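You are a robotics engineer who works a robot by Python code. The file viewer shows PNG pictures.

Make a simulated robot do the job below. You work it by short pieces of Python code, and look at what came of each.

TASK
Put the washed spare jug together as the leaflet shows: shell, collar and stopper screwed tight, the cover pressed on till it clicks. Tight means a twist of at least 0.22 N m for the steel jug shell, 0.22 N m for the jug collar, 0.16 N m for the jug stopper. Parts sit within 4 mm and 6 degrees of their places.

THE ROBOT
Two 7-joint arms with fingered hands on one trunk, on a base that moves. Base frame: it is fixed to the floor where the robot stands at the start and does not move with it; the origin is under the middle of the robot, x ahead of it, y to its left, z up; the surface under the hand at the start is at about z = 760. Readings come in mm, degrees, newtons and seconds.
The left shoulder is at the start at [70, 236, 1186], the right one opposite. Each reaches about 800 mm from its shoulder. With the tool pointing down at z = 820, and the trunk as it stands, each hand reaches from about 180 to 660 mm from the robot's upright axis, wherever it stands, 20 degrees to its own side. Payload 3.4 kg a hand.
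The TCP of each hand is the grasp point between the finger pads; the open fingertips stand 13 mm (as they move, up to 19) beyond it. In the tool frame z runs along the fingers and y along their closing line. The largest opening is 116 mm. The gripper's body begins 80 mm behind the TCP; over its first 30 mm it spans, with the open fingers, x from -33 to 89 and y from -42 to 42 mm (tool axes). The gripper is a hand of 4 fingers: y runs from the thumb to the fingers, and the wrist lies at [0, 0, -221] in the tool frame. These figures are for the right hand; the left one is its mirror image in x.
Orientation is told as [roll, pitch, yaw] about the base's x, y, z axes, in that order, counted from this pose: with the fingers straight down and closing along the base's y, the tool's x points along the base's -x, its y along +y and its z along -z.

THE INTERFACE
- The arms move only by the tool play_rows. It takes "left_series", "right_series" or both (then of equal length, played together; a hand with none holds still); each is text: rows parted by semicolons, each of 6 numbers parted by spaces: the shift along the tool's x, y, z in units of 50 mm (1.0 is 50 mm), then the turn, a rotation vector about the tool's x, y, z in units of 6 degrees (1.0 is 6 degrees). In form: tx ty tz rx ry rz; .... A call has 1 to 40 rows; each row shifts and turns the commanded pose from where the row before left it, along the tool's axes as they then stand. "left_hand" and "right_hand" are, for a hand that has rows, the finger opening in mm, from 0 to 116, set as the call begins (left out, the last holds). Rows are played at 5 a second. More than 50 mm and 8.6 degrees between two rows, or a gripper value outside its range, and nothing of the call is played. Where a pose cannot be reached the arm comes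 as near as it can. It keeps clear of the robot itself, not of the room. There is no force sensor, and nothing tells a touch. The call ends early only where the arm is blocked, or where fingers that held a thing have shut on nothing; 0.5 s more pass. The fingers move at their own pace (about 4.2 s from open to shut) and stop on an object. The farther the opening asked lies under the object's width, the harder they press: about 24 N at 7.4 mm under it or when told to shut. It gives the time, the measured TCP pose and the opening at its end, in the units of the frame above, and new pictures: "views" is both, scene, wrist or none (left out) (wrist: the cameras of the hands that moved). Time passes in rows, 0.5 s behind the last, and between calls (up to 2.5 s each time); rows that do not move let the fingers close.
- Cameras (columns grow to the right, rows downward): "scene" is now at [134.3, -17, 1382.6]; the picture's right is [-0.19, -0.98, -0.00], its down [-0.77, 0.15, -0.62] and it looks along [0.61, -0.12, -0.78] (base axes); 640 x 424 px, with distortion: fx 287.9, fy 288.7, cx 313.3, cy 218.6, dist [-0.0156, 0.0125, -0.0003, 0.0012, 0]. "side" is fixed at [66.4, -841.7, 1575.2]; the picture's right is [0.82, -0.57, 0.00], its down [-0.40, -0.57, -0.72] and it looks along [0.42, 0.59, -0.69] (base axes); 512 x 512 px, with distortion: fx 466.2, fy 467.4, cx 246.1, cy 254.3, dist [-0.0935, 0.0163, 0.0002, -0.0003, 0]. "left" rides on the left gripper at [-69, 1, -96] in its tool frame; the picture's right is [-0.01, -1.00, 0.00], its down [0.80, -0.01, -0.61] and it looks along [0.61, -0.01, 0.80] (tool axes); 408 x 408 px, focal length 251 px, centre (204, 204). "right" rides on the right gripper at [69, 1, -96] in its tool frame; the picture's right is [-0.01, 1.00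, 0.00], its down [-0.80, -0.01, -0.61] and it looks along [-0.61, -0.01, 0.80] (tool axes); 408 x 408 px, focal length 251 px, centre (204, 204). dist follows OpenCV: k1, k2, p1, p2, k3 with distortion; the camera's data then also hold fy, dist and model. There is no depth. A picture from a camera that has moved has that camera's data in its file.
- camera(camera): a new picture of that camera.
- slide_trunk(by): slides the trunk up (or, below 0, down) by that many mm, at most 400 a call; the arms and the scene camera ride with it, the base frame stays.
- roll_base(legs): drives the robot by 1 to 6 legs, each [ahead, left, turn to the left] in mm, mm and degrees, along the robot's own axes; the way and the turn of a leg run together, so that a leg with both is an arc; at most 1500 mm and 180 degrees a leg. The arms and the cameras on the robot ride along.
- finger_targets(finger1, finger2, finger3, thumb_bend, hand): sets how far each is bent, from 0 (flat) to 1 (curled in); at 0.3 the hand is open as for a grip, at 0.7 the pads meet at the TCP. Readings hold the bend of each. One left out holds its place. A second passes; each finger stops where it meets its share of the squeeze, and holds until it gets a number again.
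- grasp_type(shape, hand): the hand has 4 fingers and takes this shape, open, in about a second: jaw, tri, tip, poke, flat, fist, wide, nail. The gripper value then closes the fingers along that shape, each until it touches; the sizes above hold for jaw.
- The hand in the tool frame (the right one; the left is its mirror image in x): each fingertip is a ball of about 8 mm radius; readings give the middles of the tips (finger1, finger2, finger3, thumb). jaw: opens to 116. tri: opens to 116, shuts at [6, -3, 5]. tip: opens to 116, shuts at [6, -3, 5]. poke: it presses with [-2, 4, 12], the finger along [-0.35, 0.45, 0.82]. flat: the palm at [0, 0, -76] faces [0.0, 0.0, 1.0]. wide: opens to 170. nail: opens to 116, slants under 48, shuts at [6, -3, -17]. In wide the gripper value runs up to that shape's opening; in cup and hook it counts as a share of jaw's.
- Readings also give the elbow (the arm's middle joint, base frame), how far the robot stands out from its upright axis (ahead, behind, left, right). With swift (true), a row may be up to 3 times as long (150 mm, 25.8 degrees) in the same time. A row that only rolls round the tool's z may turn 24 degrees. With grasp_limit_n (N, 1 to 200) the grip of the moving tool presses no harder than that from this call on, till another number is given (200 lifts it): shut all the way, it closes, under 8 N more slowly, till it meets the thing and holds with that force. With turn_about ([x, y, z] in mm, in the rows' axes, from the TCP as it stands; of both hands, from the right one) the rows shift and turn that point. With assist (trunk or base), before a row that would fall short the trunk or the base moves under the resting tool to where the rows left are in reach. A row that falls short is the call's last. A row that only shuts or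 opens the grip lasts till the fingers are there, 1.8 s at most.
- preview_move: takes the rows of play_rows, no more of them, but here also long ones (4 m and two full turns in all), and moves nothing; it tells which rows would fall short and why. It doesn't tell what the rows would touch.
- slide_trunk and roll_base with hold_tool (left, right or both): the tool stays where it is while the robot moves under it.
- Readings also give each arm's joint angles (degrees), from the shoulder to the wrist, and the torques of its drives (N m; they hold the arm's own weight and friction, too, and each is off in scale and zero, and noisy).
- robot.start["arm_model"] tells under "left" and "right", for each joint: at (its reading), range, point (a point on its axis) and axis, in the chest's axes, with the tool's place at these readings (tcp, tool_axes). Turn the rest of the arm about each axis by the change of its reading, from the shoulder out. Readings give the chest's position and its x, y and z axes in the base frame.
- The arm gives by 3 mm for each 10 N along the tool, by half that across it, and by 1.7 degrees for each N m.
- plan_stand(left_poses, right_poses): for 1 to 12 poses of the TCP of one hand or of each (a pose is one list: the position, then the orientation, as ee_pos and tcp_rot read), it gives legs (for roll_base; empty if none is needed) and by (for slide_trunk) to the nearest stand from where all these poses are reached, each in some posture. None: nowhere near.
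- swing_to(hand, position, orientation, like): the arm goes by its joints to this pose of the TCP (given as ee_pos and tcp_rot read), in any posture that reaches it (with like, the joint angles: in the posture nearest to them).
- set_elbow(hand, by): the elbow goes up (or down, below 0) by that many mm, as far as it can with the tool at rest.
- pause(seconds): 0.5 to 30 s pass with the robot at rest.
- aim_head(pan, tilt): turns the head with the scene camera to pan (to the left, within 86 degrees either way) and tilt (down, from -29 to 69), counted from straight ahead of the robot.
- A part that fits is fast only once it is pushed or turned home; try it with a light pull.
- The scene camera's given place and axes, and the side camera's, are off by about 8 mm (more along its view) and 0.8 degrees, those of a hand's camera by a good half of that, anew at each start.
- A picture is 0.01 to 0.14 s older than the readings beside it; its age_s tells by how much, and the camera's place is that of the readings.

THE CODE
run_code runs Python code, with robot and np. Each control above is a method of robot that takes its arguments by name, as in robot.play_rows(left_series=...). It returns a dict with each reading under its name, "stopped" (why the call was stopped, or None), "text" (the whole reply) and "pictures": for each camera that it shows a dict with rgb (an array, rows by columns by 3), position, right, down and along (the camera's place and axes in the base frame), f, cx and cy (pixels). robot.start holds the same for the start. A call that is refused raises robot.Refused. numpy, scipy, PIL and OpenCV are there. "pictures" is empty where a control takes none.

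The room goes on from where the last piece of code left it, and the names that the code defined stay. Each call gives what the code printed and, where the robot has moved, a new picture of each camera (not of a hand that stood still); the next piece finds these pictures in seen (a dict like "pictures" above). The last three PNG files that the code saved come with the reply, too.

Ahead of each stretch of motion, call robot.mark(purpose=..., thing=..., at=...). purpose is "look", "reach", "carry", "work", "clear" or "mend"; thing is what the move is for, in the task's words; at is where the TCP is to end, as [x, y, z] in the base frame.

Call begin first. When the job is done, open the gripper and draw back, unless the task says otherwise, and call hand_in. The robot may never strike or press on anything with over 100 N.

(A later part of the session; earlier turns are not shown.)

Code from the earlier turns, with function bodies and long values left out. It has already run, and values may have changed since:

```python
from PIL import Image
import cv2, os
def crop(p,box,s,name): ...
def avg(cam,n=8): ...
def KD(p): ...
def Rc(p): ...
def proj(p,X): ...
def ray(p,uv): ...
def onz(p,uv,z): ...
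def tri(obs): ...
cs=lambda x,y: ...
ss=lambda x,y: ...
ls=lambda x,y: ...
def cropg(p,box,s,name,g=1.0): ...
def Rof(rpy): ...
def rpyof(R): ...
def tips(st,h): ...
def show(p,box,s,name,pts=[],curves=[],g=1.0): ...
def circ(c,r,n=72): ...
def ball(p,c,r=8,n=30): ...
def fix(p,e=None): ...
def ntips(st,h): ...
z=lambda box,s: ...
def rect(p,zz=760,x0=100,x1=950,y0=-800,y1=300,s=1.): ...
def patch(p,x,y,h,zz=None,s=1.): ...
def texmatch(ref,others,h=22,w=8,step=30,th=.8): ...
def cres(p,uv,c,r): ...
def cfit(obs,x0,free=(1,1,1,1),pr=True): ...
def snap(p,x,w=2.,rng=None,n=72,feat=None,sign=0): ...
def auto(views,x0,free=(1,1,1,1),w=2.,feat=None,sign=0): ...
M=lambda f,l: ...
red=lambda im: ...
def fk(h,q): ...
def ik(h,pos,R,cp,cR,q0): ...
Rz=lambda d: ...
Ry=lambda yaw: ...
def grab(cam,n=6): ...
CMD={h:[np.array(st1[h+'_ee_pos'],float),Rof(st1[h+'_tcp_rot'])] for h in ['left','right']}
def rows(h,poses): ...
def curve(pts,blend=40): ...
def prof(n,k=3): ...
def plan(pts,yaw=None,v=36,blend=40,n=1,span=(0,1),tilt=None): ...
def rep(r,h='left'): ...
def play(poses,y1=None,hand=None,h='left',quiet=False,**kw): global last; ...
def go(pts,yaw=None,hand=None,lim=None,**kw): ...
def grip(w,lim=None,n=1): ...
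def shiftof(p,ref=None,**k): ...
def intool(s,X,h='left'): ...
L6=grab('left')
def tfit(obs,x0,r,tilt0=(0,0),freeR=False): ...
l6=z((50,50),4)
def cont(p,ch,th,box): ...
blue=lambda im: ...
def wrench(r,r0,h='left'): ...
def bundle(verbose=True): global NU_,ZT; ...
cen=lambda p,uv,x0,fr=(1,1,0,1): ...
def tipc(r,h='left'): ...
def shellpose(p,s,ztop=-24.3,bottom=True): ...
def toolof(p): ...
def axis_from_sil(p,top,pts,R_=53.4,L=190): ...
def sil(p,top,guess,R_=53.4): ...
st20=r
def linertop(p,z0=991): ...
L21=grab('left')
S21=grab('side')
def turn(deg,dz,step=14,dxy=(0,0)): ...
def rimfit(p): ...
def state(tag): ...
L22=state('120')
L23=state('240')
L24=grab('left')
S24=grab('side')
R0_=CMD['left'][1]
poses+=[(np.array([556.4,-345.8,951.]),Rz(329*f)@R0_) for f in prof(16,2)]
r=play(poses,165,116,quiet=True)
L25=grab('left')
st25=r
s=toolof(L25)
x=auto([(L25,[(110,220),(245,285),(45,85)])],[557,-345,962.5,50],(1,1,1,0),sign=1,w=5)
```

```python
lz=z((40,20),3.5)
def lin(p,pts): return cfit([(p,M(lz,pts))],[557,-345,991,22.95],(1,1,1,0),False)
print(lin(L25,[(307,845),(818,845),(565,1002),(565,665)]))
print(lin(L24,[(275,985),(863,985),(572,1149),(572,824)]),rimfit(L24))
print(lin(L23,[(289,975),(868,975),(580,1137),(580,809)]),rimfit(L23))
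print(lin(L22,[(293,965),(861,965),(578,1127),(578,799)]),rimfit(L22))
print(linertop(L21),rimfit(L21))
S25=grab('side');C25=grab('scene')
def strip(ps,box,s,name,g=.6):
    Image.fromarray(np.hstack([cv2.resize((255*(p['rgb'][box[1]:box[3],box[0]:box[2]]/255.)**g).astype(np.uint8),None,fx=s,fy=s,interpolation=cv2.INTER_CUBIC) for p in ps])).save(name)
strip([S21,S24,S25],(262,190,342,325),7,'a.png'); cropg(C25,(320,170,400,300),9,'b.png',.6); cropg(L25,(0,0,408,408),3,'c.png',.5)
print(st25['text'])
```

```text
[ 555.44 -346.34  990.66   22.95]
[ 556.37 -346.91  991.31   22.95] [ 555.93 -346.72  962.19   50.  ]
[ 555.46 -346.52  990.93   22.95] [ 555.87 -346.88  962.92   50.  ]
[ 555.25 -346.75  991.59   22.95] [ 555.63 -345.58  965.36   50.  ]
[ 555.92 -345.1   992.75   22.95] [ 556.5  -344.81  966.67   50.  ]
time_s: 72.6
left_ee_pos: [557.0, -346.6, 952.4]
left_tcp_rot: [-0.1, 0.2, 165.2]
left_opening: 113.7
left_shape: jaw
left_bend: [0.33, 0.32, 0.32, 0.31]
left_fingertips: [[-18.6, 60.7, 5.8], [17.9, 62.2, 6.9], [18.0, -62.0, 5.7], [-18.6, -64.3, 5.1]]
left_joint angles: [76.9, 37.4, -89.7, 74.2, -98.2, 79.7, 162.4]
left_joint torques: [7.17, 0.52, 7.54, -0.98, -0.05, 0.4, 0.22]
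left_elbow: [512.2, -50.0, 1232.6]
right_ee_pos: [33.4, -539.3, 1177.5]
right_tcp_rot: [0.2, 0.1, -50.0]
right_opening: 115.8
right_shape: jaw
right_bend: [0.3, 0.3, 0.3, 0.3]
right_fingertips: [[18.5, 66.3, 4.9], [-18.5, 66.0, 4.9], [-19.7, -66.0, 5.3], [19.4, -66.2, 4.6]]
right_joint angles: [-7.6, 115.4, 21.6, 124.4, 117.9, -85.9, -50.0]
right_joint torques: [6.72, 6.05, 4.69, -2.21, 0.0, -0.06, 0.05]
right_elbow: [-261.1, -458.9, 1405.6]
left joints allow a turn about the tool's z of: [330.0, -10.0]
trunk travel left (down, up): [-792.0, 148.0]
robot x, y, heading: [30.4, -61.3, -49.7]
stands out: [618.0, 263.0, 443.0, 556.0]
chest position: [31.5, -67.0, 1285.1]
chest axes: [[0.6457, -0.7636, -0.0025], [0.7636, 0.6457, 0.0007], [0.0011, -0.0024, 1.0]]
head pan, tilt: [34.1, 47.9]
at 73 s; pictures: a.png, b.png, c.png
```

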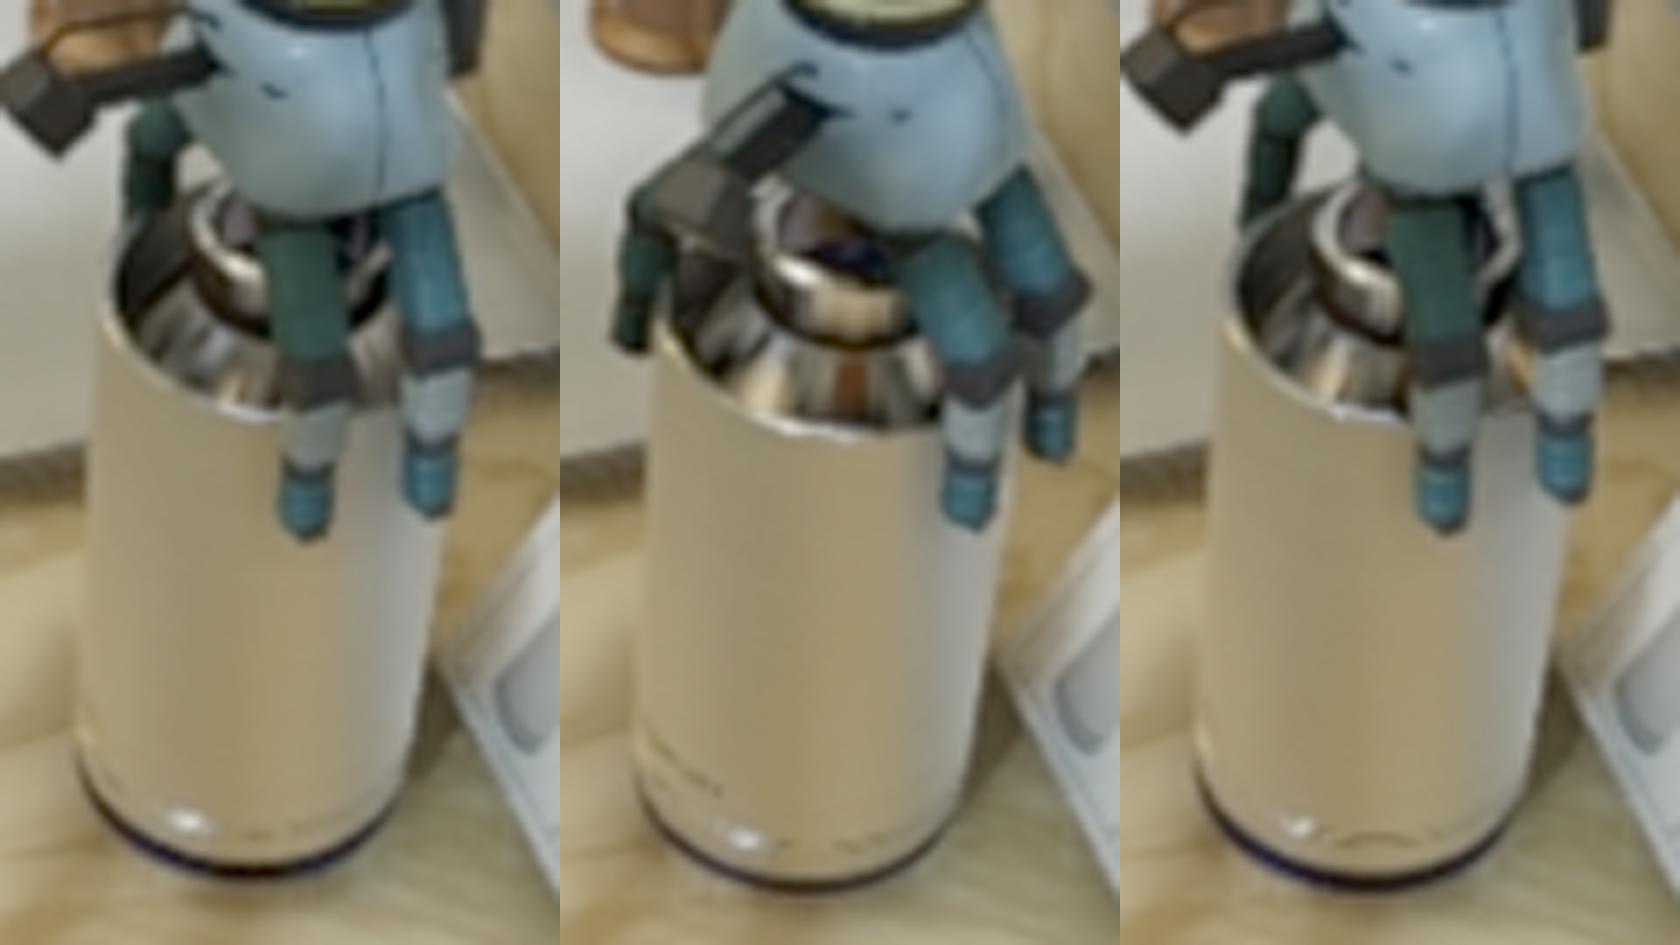

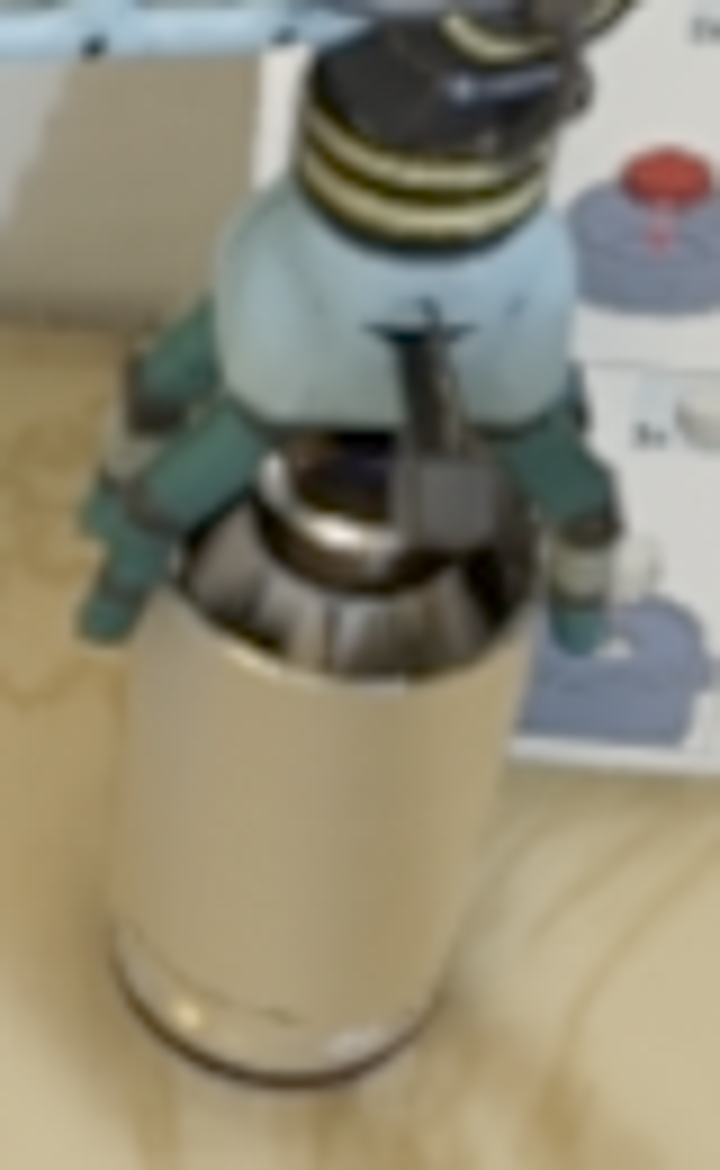

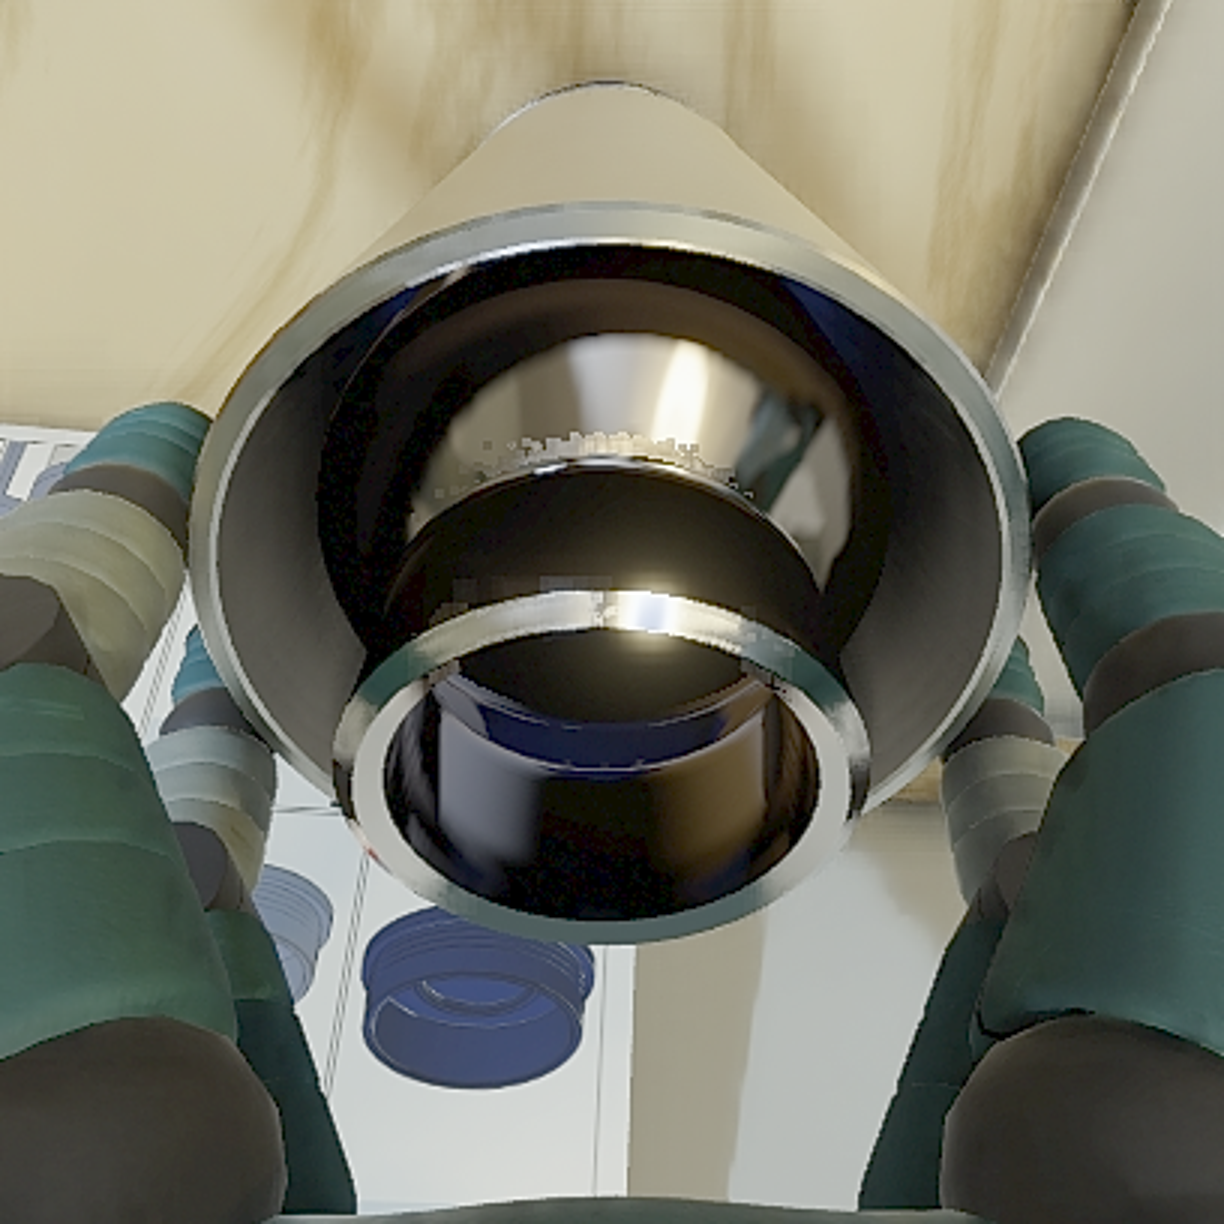

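```python
robot.mark(purpose='mend',thing='steel jug shell',at=[556,-346,947])
r=grip(0); stg=r
p0=CMD['left'][0].copy(); R0_=CMD['left'][1]; p1=np.array([555.6,-346.1,948.])
poses=[(p1,R0_)]+[(p1+[0,0,-6*f],Rz(-329*f)@R0_) for f in prof(22,2)]
r=play(poses,-164,quiet=True); print(wrench(r,st20))
L26=grab('left'); st26=r; s=toolof(L26); yw=-164
x=auto([(L26,[(yw-55,yw+55),(yw+80,yw+120),(yw-120,yw-80)])],[556,-346.5,s['left_ee_pos'][2]+13.5,50],(1,1,1,0),sign=1,w=5); print(s,intool(s,x[:3]))
show(fix(L26),(40,20,370,370),3.5,'a.png',[],[circ(x[:3],x[3])],g=.5)
```

```text
t 74.0 stop None | cmd [ 556.4 -345.8  951. ] [  0.  -0. 165.] | got [556.6, -346.6, 952.0] [-0.1, 0.0, 165.0] open 103.2
   q [76.8, 37.4, -89.7, 74.2, -98.3, 79.7, 162.3] tau [7.69, -0.42, 8.03, -0.86, 0.08, 0.28, 0.18] chest z 1285.1
   tips [[-19.2, 58.4, 7.0], [19.4, 58.1, 7.6], [18.6, -56.9, 6.2], [-19.2, -55.8, 5.2]]
t 79.3 stop None | cmd [ 555.6 -346.1  942. ] [   0.   -0. -164.] | got [556.0, -345.9, 948.6] [-0.1, 0.2, -164.0] open 102.8
   q [80.6, 36.7, -96.5, 73.4, -94.2, 76.3, -166.5] tau [4.12, -1.4, 3.86, -1.06, 0.29, -0.42, 0.14] chest z 1285.6
   tips [[-19.2, 58.4, 7.0], [19.1, 59.0, 6.6], [18.6, -56.9, 6.2], [-19.3, -55.1, 4.8]]
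[ 0.3   2.13 12.52]
[ 554.47 -346.09  961.94   50.  ] rms 0.14 n 38
{'left_ee_pos': array([ 555.1 , -345.28,  948.16]), 'left_tcp_rot': array([  -0.07,    0.29, -163.88])} [ -0.75   0.58 -13.79]
at 79 s; pictures: scene, left, side, a.png
```

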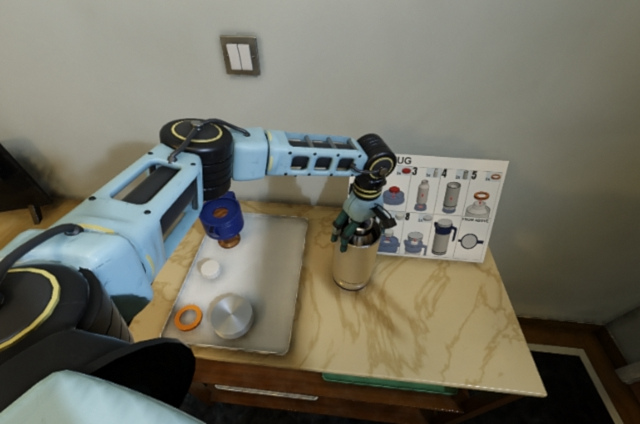

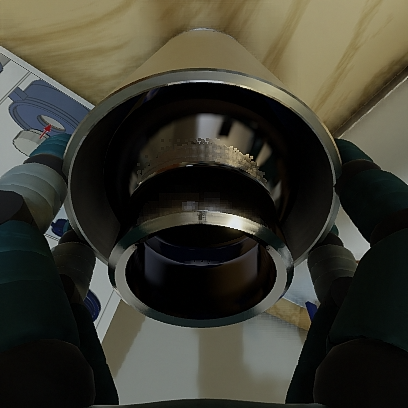

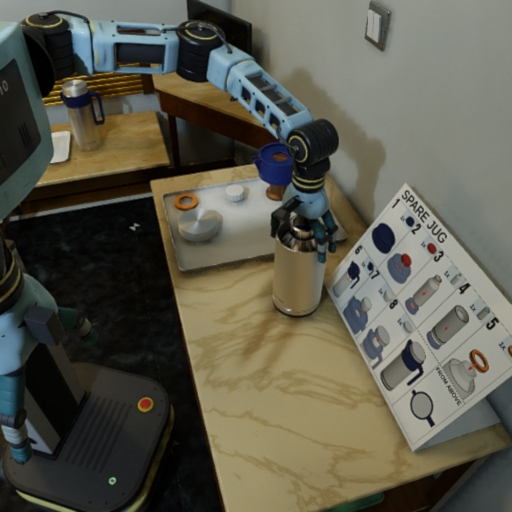

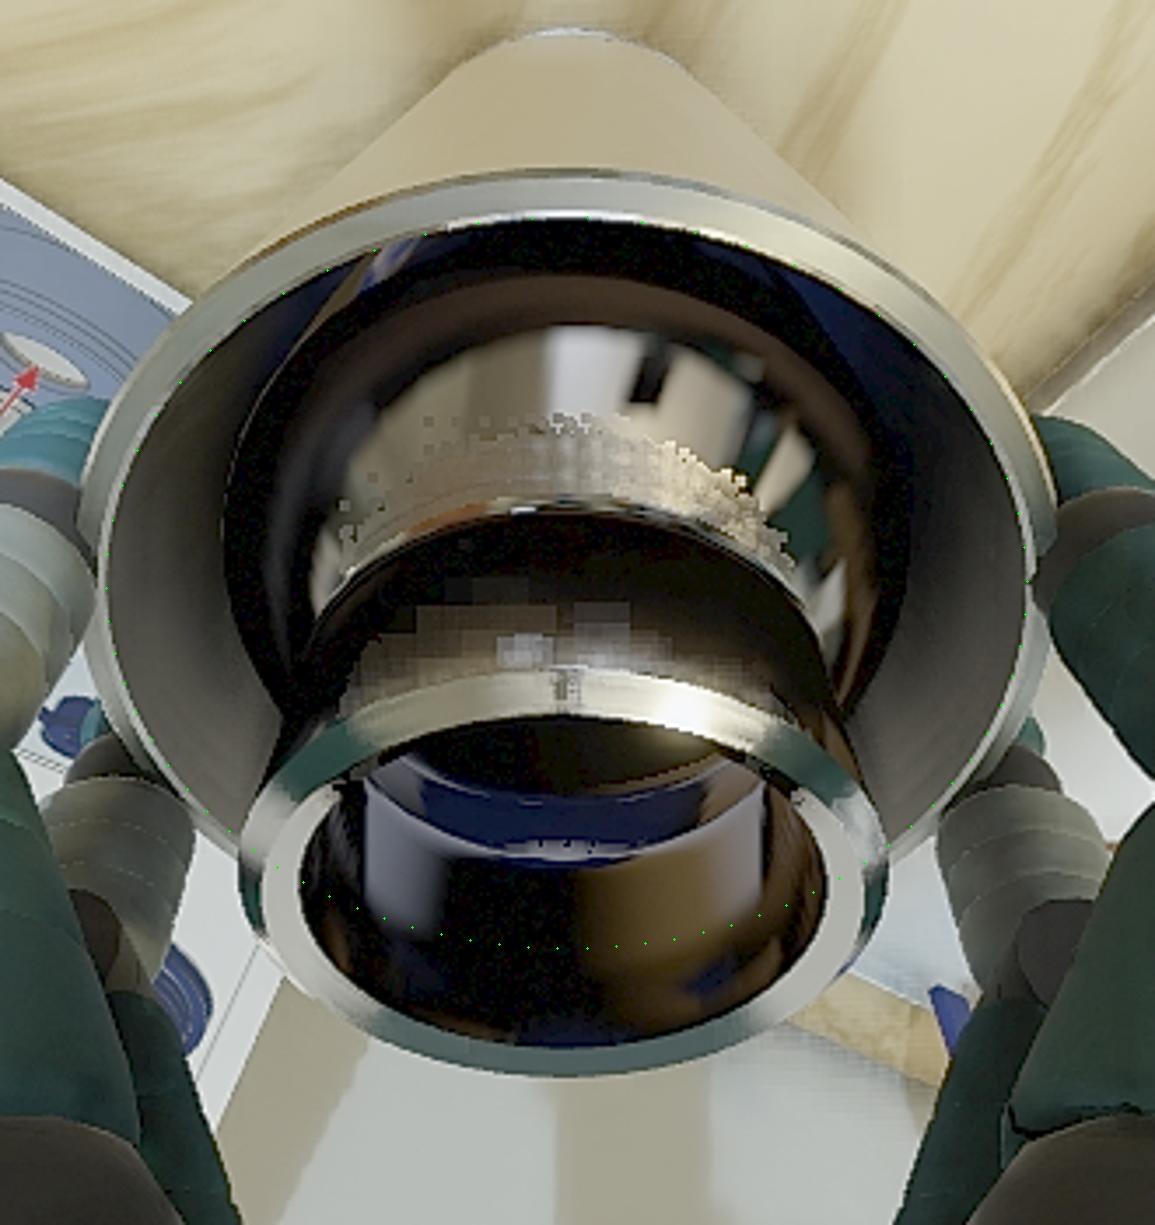

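```python
print(lin(L26,[(298,885),(829,885),(567,1047),(567,715)]))
robot.mark(purpose='work',thing='steel jug shell',at=[555.5,-346,946])
r=play([(np.array([555.3,-346.3,947.]),CMD['left'][1])],quiet=True)
r=robot.grasp_type(shape='wide',hand='left'); rep(r)
assert r['left_opening']>140
p0=CMD['left'][0].copy(); R0_=CMD['left'][1]
r=play([(p0,Rz(329*f)@R0_) for f in prof(16,2)],165,132,quiet=True)
L27=grab('left'); st27=r
def rim2(p,zt=13.5):
    s=toolof(p); yw=s['left_tcp_rot'][2]
    x=auto([(p,[(yw-55,yw+55),(yw+80,yw+120),(yw-120,yw-80)])],[*(s['left_ee_pos']+[0,0,zt]),50],(1,1,1,0),sign=1,w=6); print(s,intool(s,x[:3])); return x
x=rim2(L27)
show(fix(L27),(40,20,370,370),3.5,'a.png',[],[circ(x[:3],x[3])],g=.5)
```

```text
[ 554.26 -346.4   991.01   22.95]
t 80.2 stop None | cmd [ 555.3 -346.3  947. ] [   0.   -0. -164.] | got [555.9, -345.8, 948.9] [-0.1, 0.2, -164.0] open 102.8
   q [80.8, 37.1, -96.5, 74.3, -94.3, 76.4, -166.0] tau [6.9, -0.42, 7.63, -0.93, 0.29, -0.07, 0.16] chest z 1286.1
   tips [[-19.2, 58.4, 7.0], [19.1, 59.0, 6.6], [18.6, -56.9, 6.2], [-19.3, -55.1, 4.8]]
t 81.0 stop None | cmd [ 555.3 -346.3  947. ] [   0.   -0. -164.] | got [554.8, -345.8, 947.2] [-0.1, 0.1, -164.0] open 166.3
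   q [80.7, 37.1, -96.5, 74.3, -94.3, 76.4, -166.0] tau [8.31, -0.32, 8.75, -1.18, 0.1, 0.07, 0.19] chest z 1286.2
   tips [[-18.6, 90.6, -11.1], [18.7, 91.8, -11.3], [19.1, -92.7, -11.6], [-18.4, -91.8, -11.1]]
t 84.8 stop None | cmd [ 555.3 -346.3  947. ] [  0.  -0. 165.] | got [556.8, -346.8, 947.9] [-0.2, -0.1, 165.1] open 128.3
   q [77.6, 37.0, -91.6, 73.7, -97.1, 78.7, 162.5] tau [7.61, 0.07, 8.61, -0.83, 0.15, 0.08, 0.22] chest z 1284.9
   tips [[-18.8, 74.7, 0.1], [18.4, 73.9, 0.2], [19.2, -74.5, 0.0], [-19.2, -74.1, -0.1]]
[ 555.5  -345.92  962.96   50.  ] rms 0.1 n 38
{'left_ee_pos': array([ 556.09, -346.18,  948.17]), 'left_tcp_rot': array([ -0.26,  -0.27, 165.14])} [ -0.71  -0.16 -14.79]
at 85 s; pictures: scene, left, side, a.png
```

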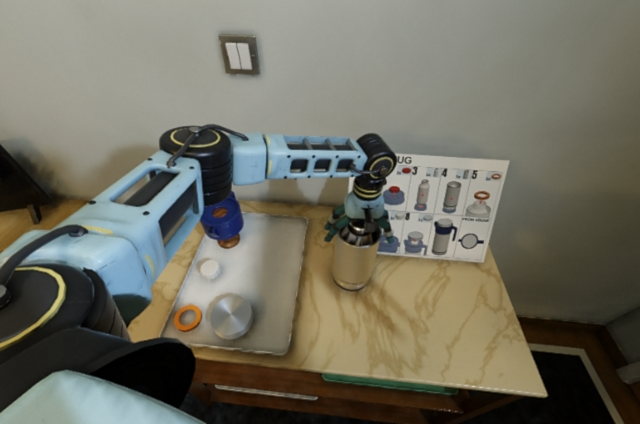

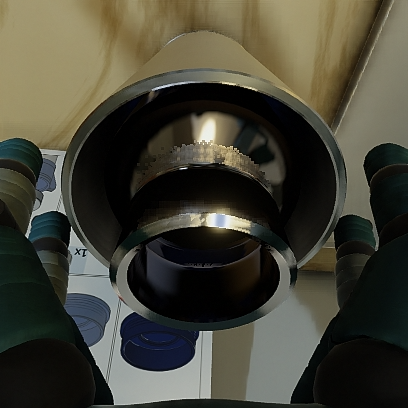

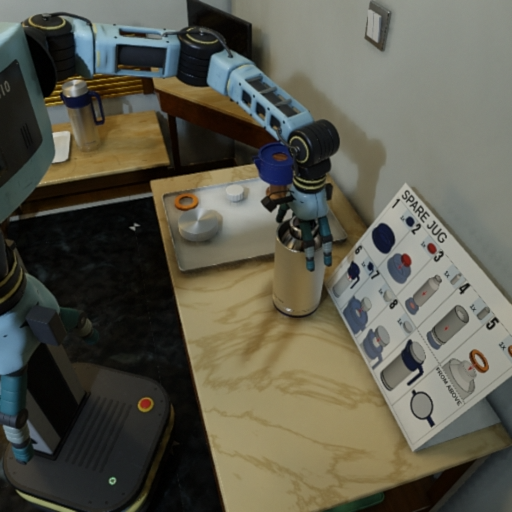

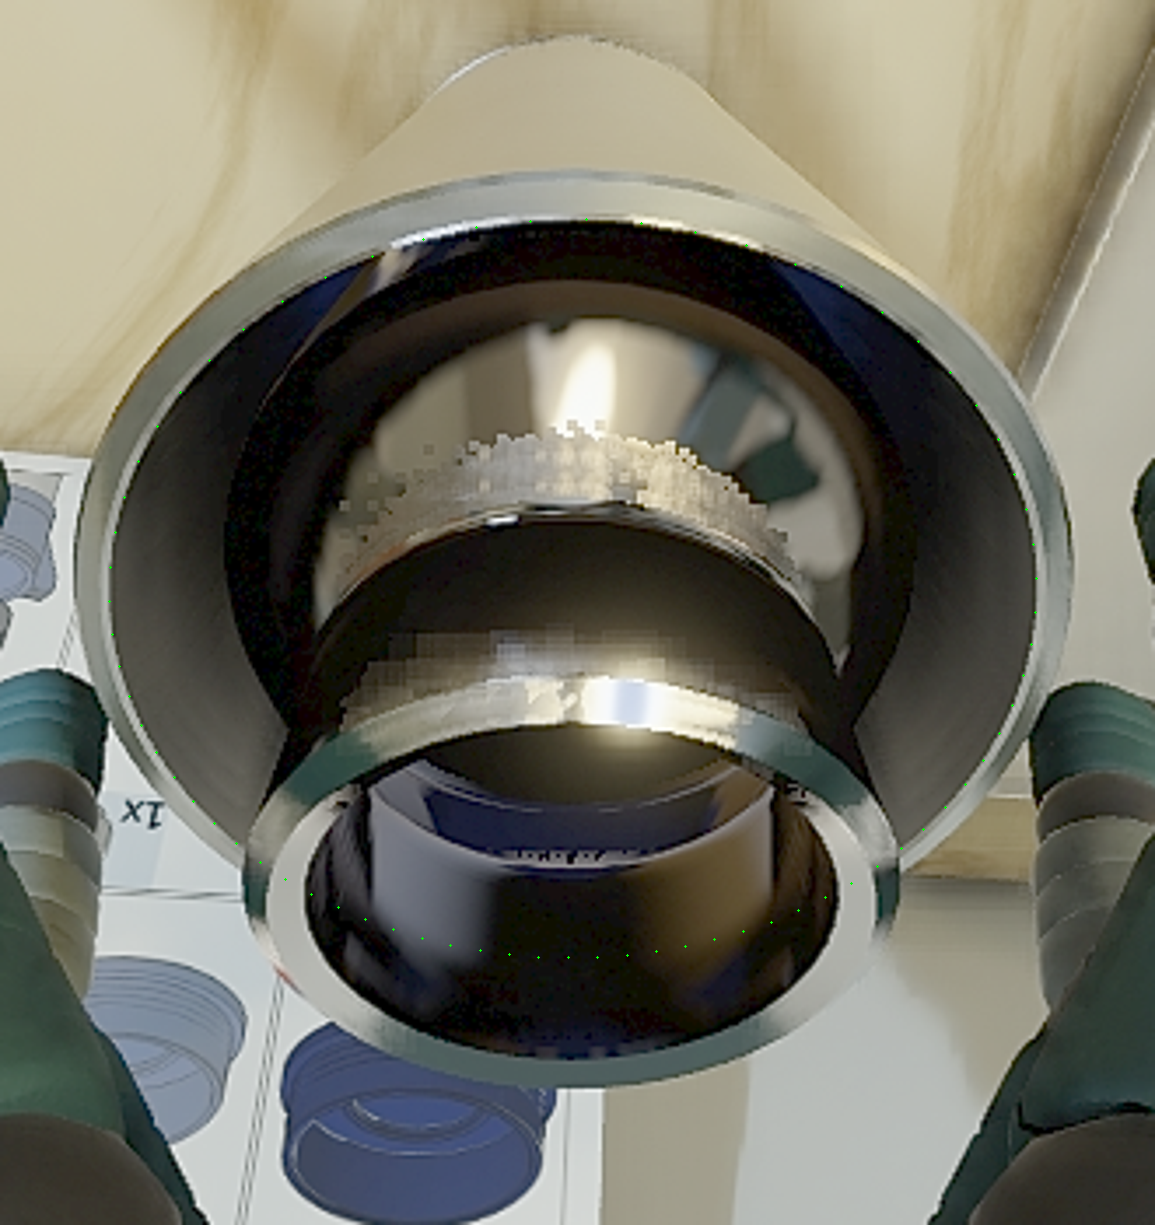

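```python
print(lin(L27,[(305,895),(839,895),(572,1057),(572,725)]))
r=grip(0)
r=play([(np.array([555.1,-346.2,941.5]),CMD['left'][1])],quiet=True); print(wrench(r,st27))
for d in (40,40,40,40):
    r=turn(d,-.5,step=12); print(wrench(r,st27))
    if r['left_joint torques'][6]<0.06: break
L28=grab('left'); st28=r; x=rim2(L28,15)
show(fix(L28),(40,20,370,370),3.5,'a.png',[],[circ(x[:3],x[3])],g=.5)
```

```text
[ 555.76 -346.33  991.83   22.95]
t 86.7 stop None | cmd [ 555.3 -346.3  947. ] [  0.  -0. 165.] | got [557.0, -346.7, 947.7] [-0.2, 0.2, 165.0] open 103.0
   q [77.6, 37.1, -91.6, 74.0, -97.3, 78.5, 162.5] tau [7.87, -0.81, 8.49, -1.04, 0.27, 0.22, 0.2] chest z 1284.9
   tips [[-19.0, 55.3, 4.9], [18.8, 58.5, 6.2], [18.1, -56.6, 5.6], [-19.6, -58.0, 5.4]]
t 87.3 stop None | cmd [ 555.1 -346.2  941.5] [  0.  -0. 165.] | got [556.7, -346.6, 947.4] [-0.2, 0.3, 165.0] open 102.5
   q [77.5, 36.9, -91.6, 73.5, -97.3, 78.4, 162.3] tau [4.68, -1.43, 4.71, -0.65, 0.57, 0.02, 0.14] chest z 1285.0
   tips [[-19.0, 55.3, 4.9], [18.8, 58.5, 6.2], [18.1, -56.6, 5.6], [-19.6, -58.0, 5.4]]
[1.82 0.39 7.66]
t 88.8 stop None | cmd [ 555.1 -346.2  941. ] [  0.   0. 125.] | got [556.2, -347.0, 945.9] [-0.2, 0.4, 125.2] open 102.3
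   q [77.8, 37.0, -92.1, 73.8, -97.2, 77.9, 122.7] tau [4.55, -1.29, 4.44, -0.92, 0.39, -0.15, 0.14] chest z 1284.8
   tips [[-19.0, 55.3, 4.9], [18.8, 58.5, 6.2], [18.1, -56.6, 5.6], [-19.6, -58.0, 5.4]]
[0.91 1.14 8.86]
t 90.3 stop None | cmd [ 555.1 -346.2  940.5] [ 0.  0. 85.] | got [555.2, -347.4, 945.6] [-0.1, 0.1, 85.0] open 102.1
   q [78.0, 37.0, -92.6, 73.6, -96.7, 77.7, 82.4] tau [4.6, -0.52, 3.94, -0.37, 0.24, 0.27, 0.17] chest z 1284.8
   tips [[-19.0, 55.3, 4.9], [18.8, 58.5, 6.2], [18.1, -56.6, 5.6], [-19.6, -58.0, 5.4]]
[ 0.64 -0.79  8.05]
t 92.0 stop None | cmd [ 555.1 -346.2  940. ] [-0.  0. 45.] | got [554.9, -347.2, 945.2] [-0.1, 0.3, 44.9] open 102.1
   q [78.9, 36.9, -94.4, 73.5, -95.4, 76.6, 42.3] tau [4.54, -1.46, 4.08, -0.93, 0.32, 0.07, 0.17] chest z 1285.7
   tips [[-19.0, 55.3, 4.9], [18.8, 58.5, 6.2], [19.5, -56.5, 5.3], [-19.6, -58.0, 5.4]]
[0.89 0.28 8.69]
t 93.6 stop None | cmd [ 555.1 -346.2  939.5] [-0.  0.  5.] | got [554.5, -346.5, 945.0] [-0.1, 0.1, 5.0] open 102.0
   q [79.0, 36.7, -94.7, 73.2, -95.2, 76.6, 2.2] tau [4.46, -0.82, 4.42, -1.18, 0.07, -0.28, 0.11] chest z 1285.7
   tips [[-19.0, 55.3, 4.9], [18.8, 57.3, 5.6], [19.5, -56.5, 5.3], [-19.6, -58.0, 5.4]]
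[-0.49  1.62  9.79]
[ 554.55 -346.02  959.77   50.  ] rms 0.25 n 34
{'left_ee_pos': array([ 553.81, -346.16,  944.41]), 'left_tcp_rot': array([0.08, 0.01, 5.02])} [ -0.75   0.09 -15.37]
at 94 s; pictures: scene, left, side, a.png
```

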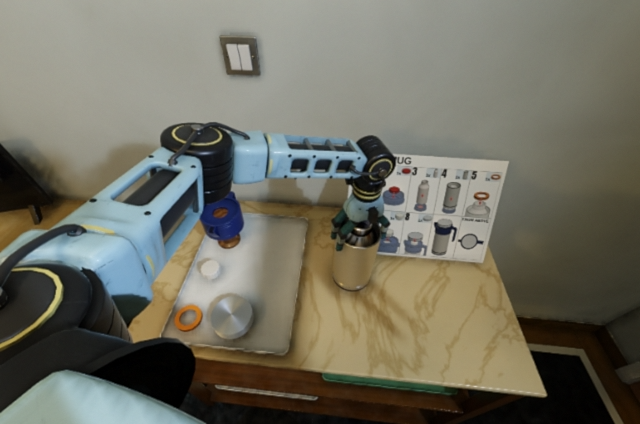

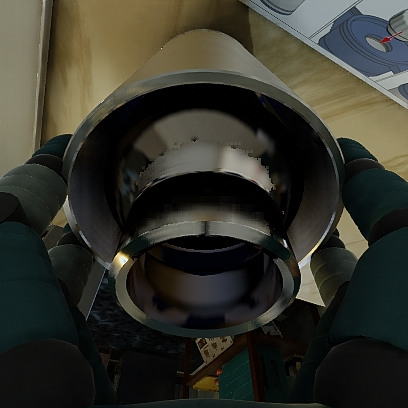

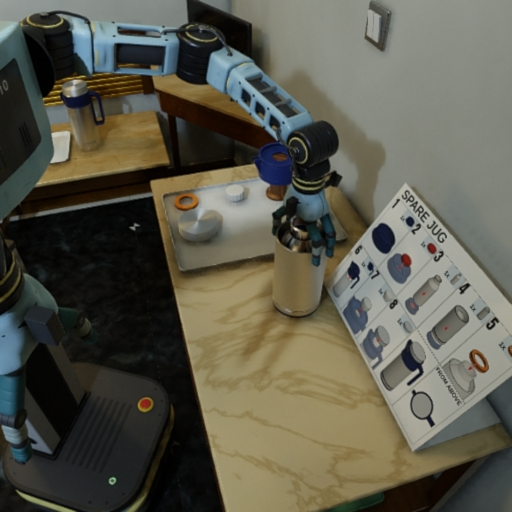

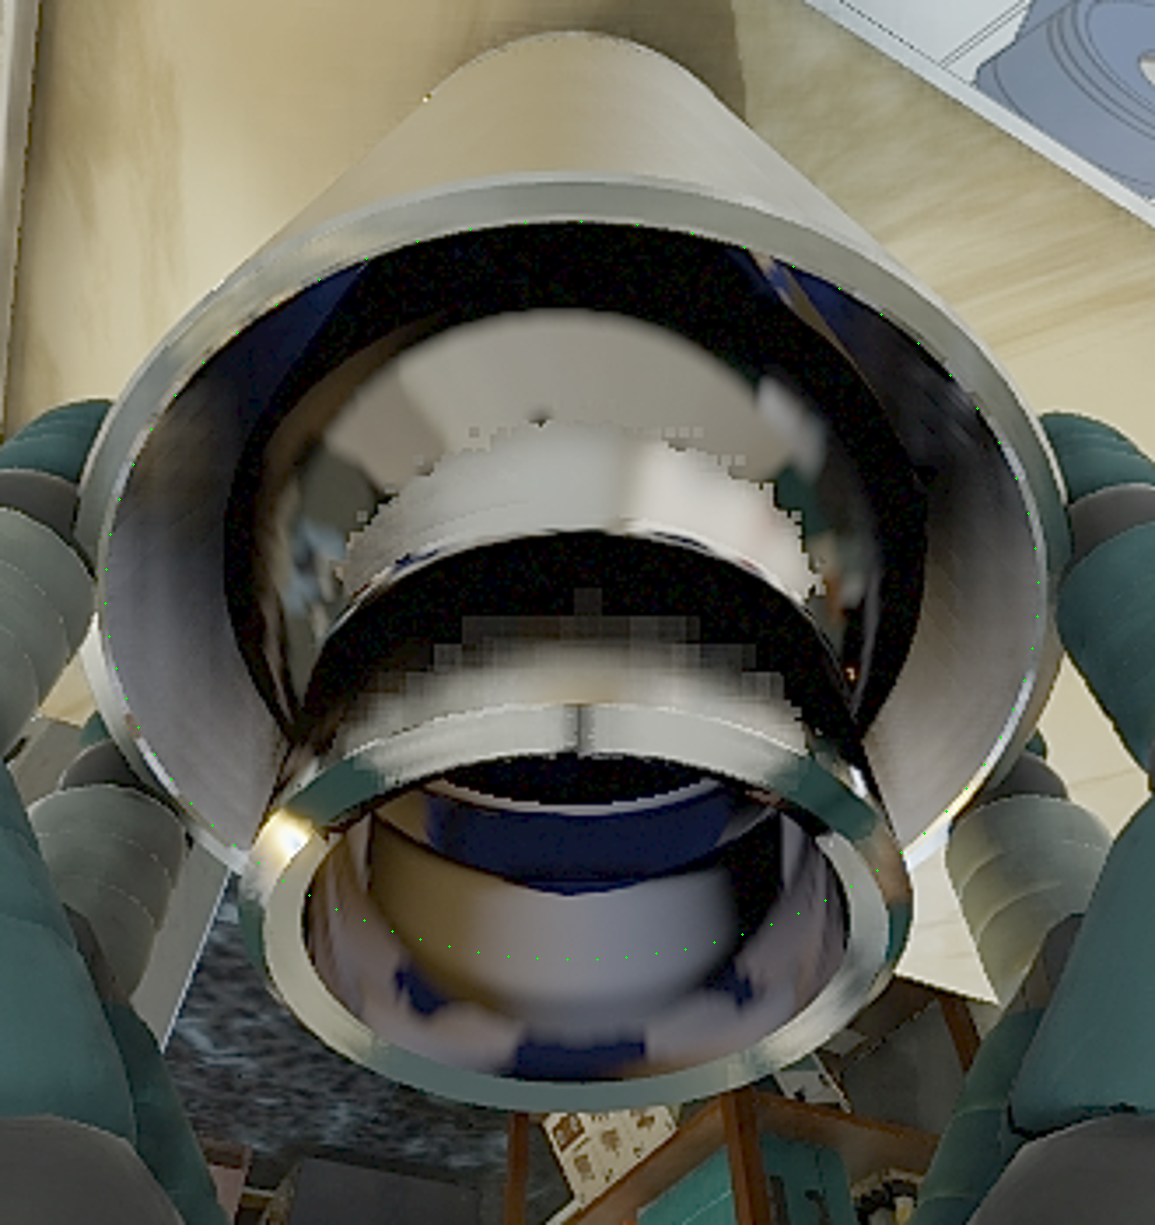

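```python
print(lin(L28,[(303,920),(849,920),(578,1081),(578,753)]))
for d in (45,40,40,40):
    r=turn(d,-.7,step=12); print(wrench(r,st27))
    if r['left_joint torques'][6]<0.05: break
L29=grab('left'); st29=r; x=rim2(L29,15.5); S29=grab('side')
show(fix(L29),(40,20,370,370),3.5,'a.png',[],[circ(x[:3],x[3])],g=.5)
```

```text
[ 553.95 -346.48  990.4    22.95]
t 95.3 stop None | cmd [ 555.1 -346.2  938.8] [ -0.  -0. -40.] | got [554.3, -346.3, 944.5] [0.0, 0.1, -39.8] open 102.0
   q [79.2, 36.6, -95.1, 73.1, -95.0, 76.5, -42.5] tau [3.82, -1.33, 3.51, -0.75, 0.36, -0.19, 0.15] chest z 1285.8
   tips [[-19.0, 55.3, 4.9], [18.8, 57.3, 5.6], [19.5, -56.5, 5.3], [-19.6, -58.0, 5.4]]
[ 0.82  1.22 10.92]
t 96.9 stop None | cmd [ 555.1 -346.2  938.1] [ -0.  -0. -80.] | got [553.5, -346.2, 944.0] [-0.1, 0.0, -79.4] open 101.3
   q [79.3, 36.6, -95.4, 73.1, -94.9, 76.2, -82.2] tau [4.43, -0.86, 3.3, -1.44, -0.21, -0.02, -0.17] chest z 1285.9
   tips [[-19.0, 55.3, 4.9], [18.8, 57.3, 5.6], [19.5, -56.5, 5.3], [-19.6, -58.0, 5.4]]
[-1.39  0.62 10.49]
[ 554.85 -347.18  958.47   50.  ] rms 0.07 n 37
{'left_ee_pos': array([ 554.66, -346.49,  942.89]), 'left_tcp_rot': array([ -0.08,  -0.09, -79.39])} [ -0.73   0.03 -15.58]
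at 97 s; pictures: scene, left, side, a.png
```

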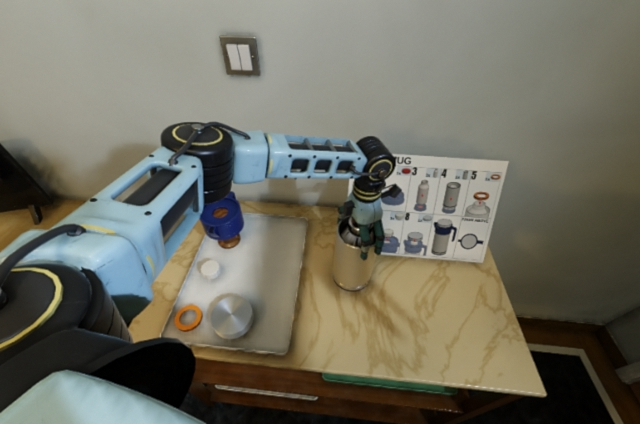

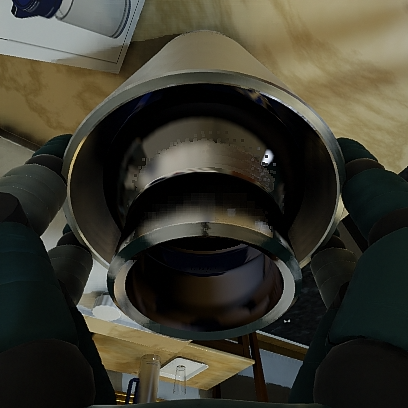

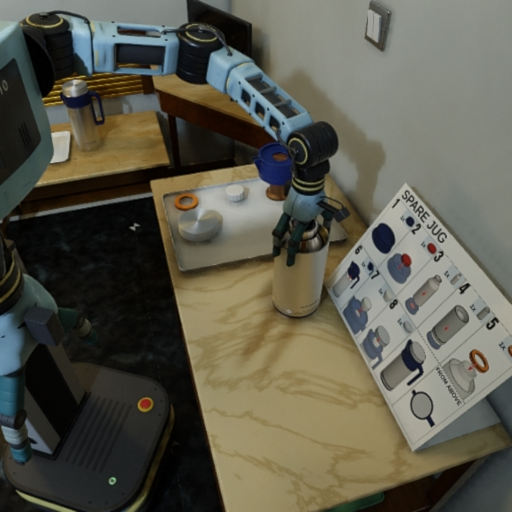

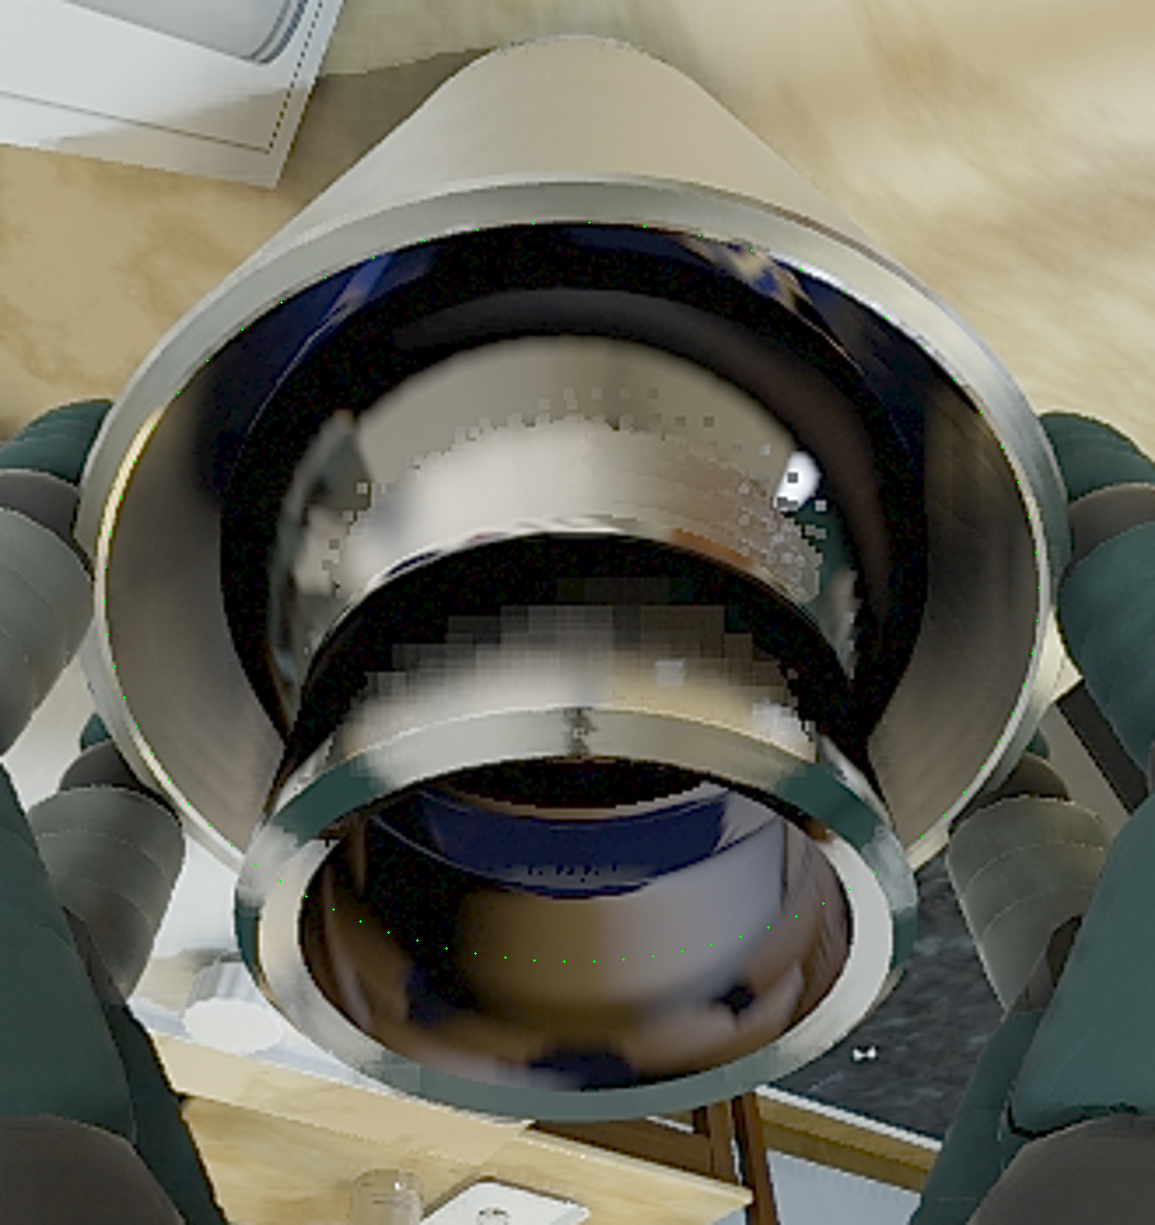

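```python
print(lin(L29,[(299,925),(853,925),(578,1089),(578,757)]))
r=turn(7,-1.0,step=4); print(wrench(r,st27))
```

```text
[ 554.56 -347.06  989.84   22.95]
t 98.0 stop None | cmd [ 555.1 -346.2  937.1] [ -0.  -0. -87.] | got [554.8, -347.4, 943.2] [-0.2, -0.1, -86.4] open 101.3
   q [79.3, 36.5, -95.4, 72.9, -94.8, 76.1, -89.2] tau [4.28, -1.15, 3.5, -1.07, -0.15, -0.34, -0.24] chest z 1285.9
   tips [[-19.0, 55.3, 4.9], [18.8, 57.3, 5.6], [19.5, -56.5, 5.3], [-19.6, -58.0, 5.4]]
[-1.2   2.01 11.35]
at 98 s; pictures: scene, left, side
```

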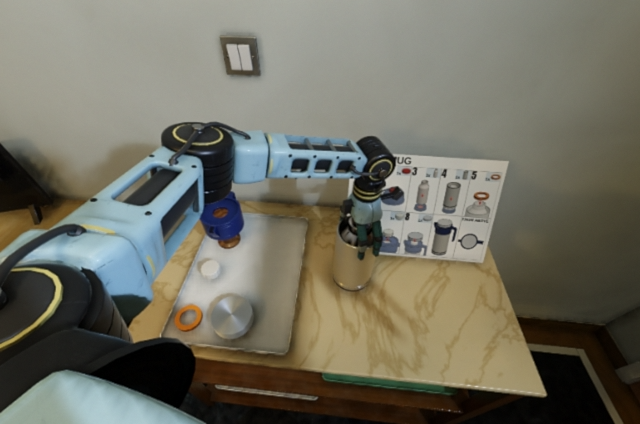

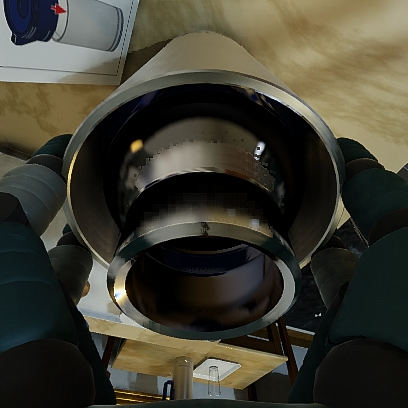

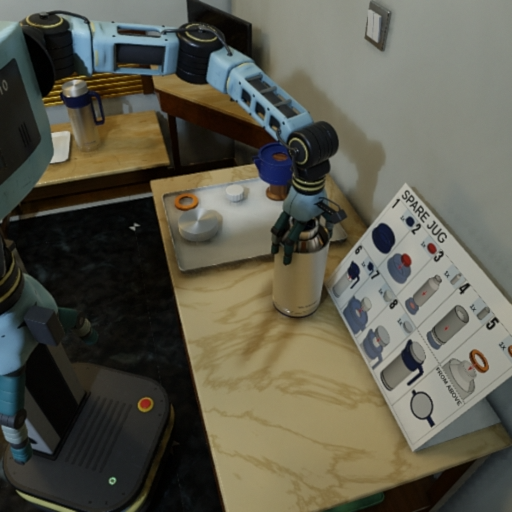

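```python
robot.mark(purpose='clear',thing='steel jug shell',at=[555,-346,1020])
R0_=CMD['left'][1]
r=play([(np.array([555.1,-346.4,zz]),R0_) for zz in (941.,942.5,943.,943.5)],None,135,quiet=True)
assert r['left_opening']>122
robot.mark(purpose='reach',thing='orange sealing ring',at=[528.5,102.8,778])
r=go([[555,-346,1040],[528,101.5,960],[528,101.5,815]],yaw=70,hand=70,blend=45,span=(.1,.92),v=42)
L30=grab('left'); st30=r; C30=grab('scene'); S30=grab('side'); print(toolof(L30))
org=lambda im:im[...,0]-im[...,2]
cur=[circ([528.5,102.8,772.5],33.5),circ([528.5,102.8,772.5],21.4)]
show(fix(L30),(0,30,408,330),4,'a.png',[],cur,g=.7)
cropg(S30,(262,195,342,325),9,'b.png',.7)
```

```text
t 99.2 stop None | cmd [ 555.1 -346.4  943.5] [ -0.  -0. -87.] | got [555.2, -346.0, 943.3] [0.0, 0.0, -87.2] open 134.4
   q [79.4, 37.0, -95.5, 73.8, -95.0, 76.2, -89.7] tau [8.19, -0.96, 8.57, -1.0, 0.12, 0.08, 0.18] chest z 1285.9
   tips [[-19.3, 75.9, -1.1], [19.1, 76.3, -0.6], [18.8, -76.2, -1.6], [-19.4, -75.9, -1.2]]
preview: every row is in reach
left fingertips at the last pose, as now bent (base frame): [[465.0, 146.0, 816.0], [452.0, 110.0, 816.0], [594.0, 58.0, 816.0], [607.0, 94.0, 816.0]]
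t 105.0 stop None | cmd [528.  101.5 815. ] [-0.  0. 70.] | got [529.8, 102.4, 815.7] [-0.2, -0.1, 69.9] open 70.2
   q [72.3, 105.5, -128.0, 111.0, -111.5, 37.6, 44.4] tau [-0.14, 1.32, 5.07, -0.88, -0.01, -0.07, 0.21] chest z 1285.7
   tips [[-18.7, 42.7, 5.5], [19.2, 42.9, 4.0], [19.2, -43.1, 5.5], [-19.0, -42.8, 5.3]]
{'left_ee_pos': array([531.01, 102.93, 814.95]), 'left_tcp_rot': array([-0.05, -0.29, 69.99])}
at 105 s; pictures: scene, left, side, a.png, b.png
```

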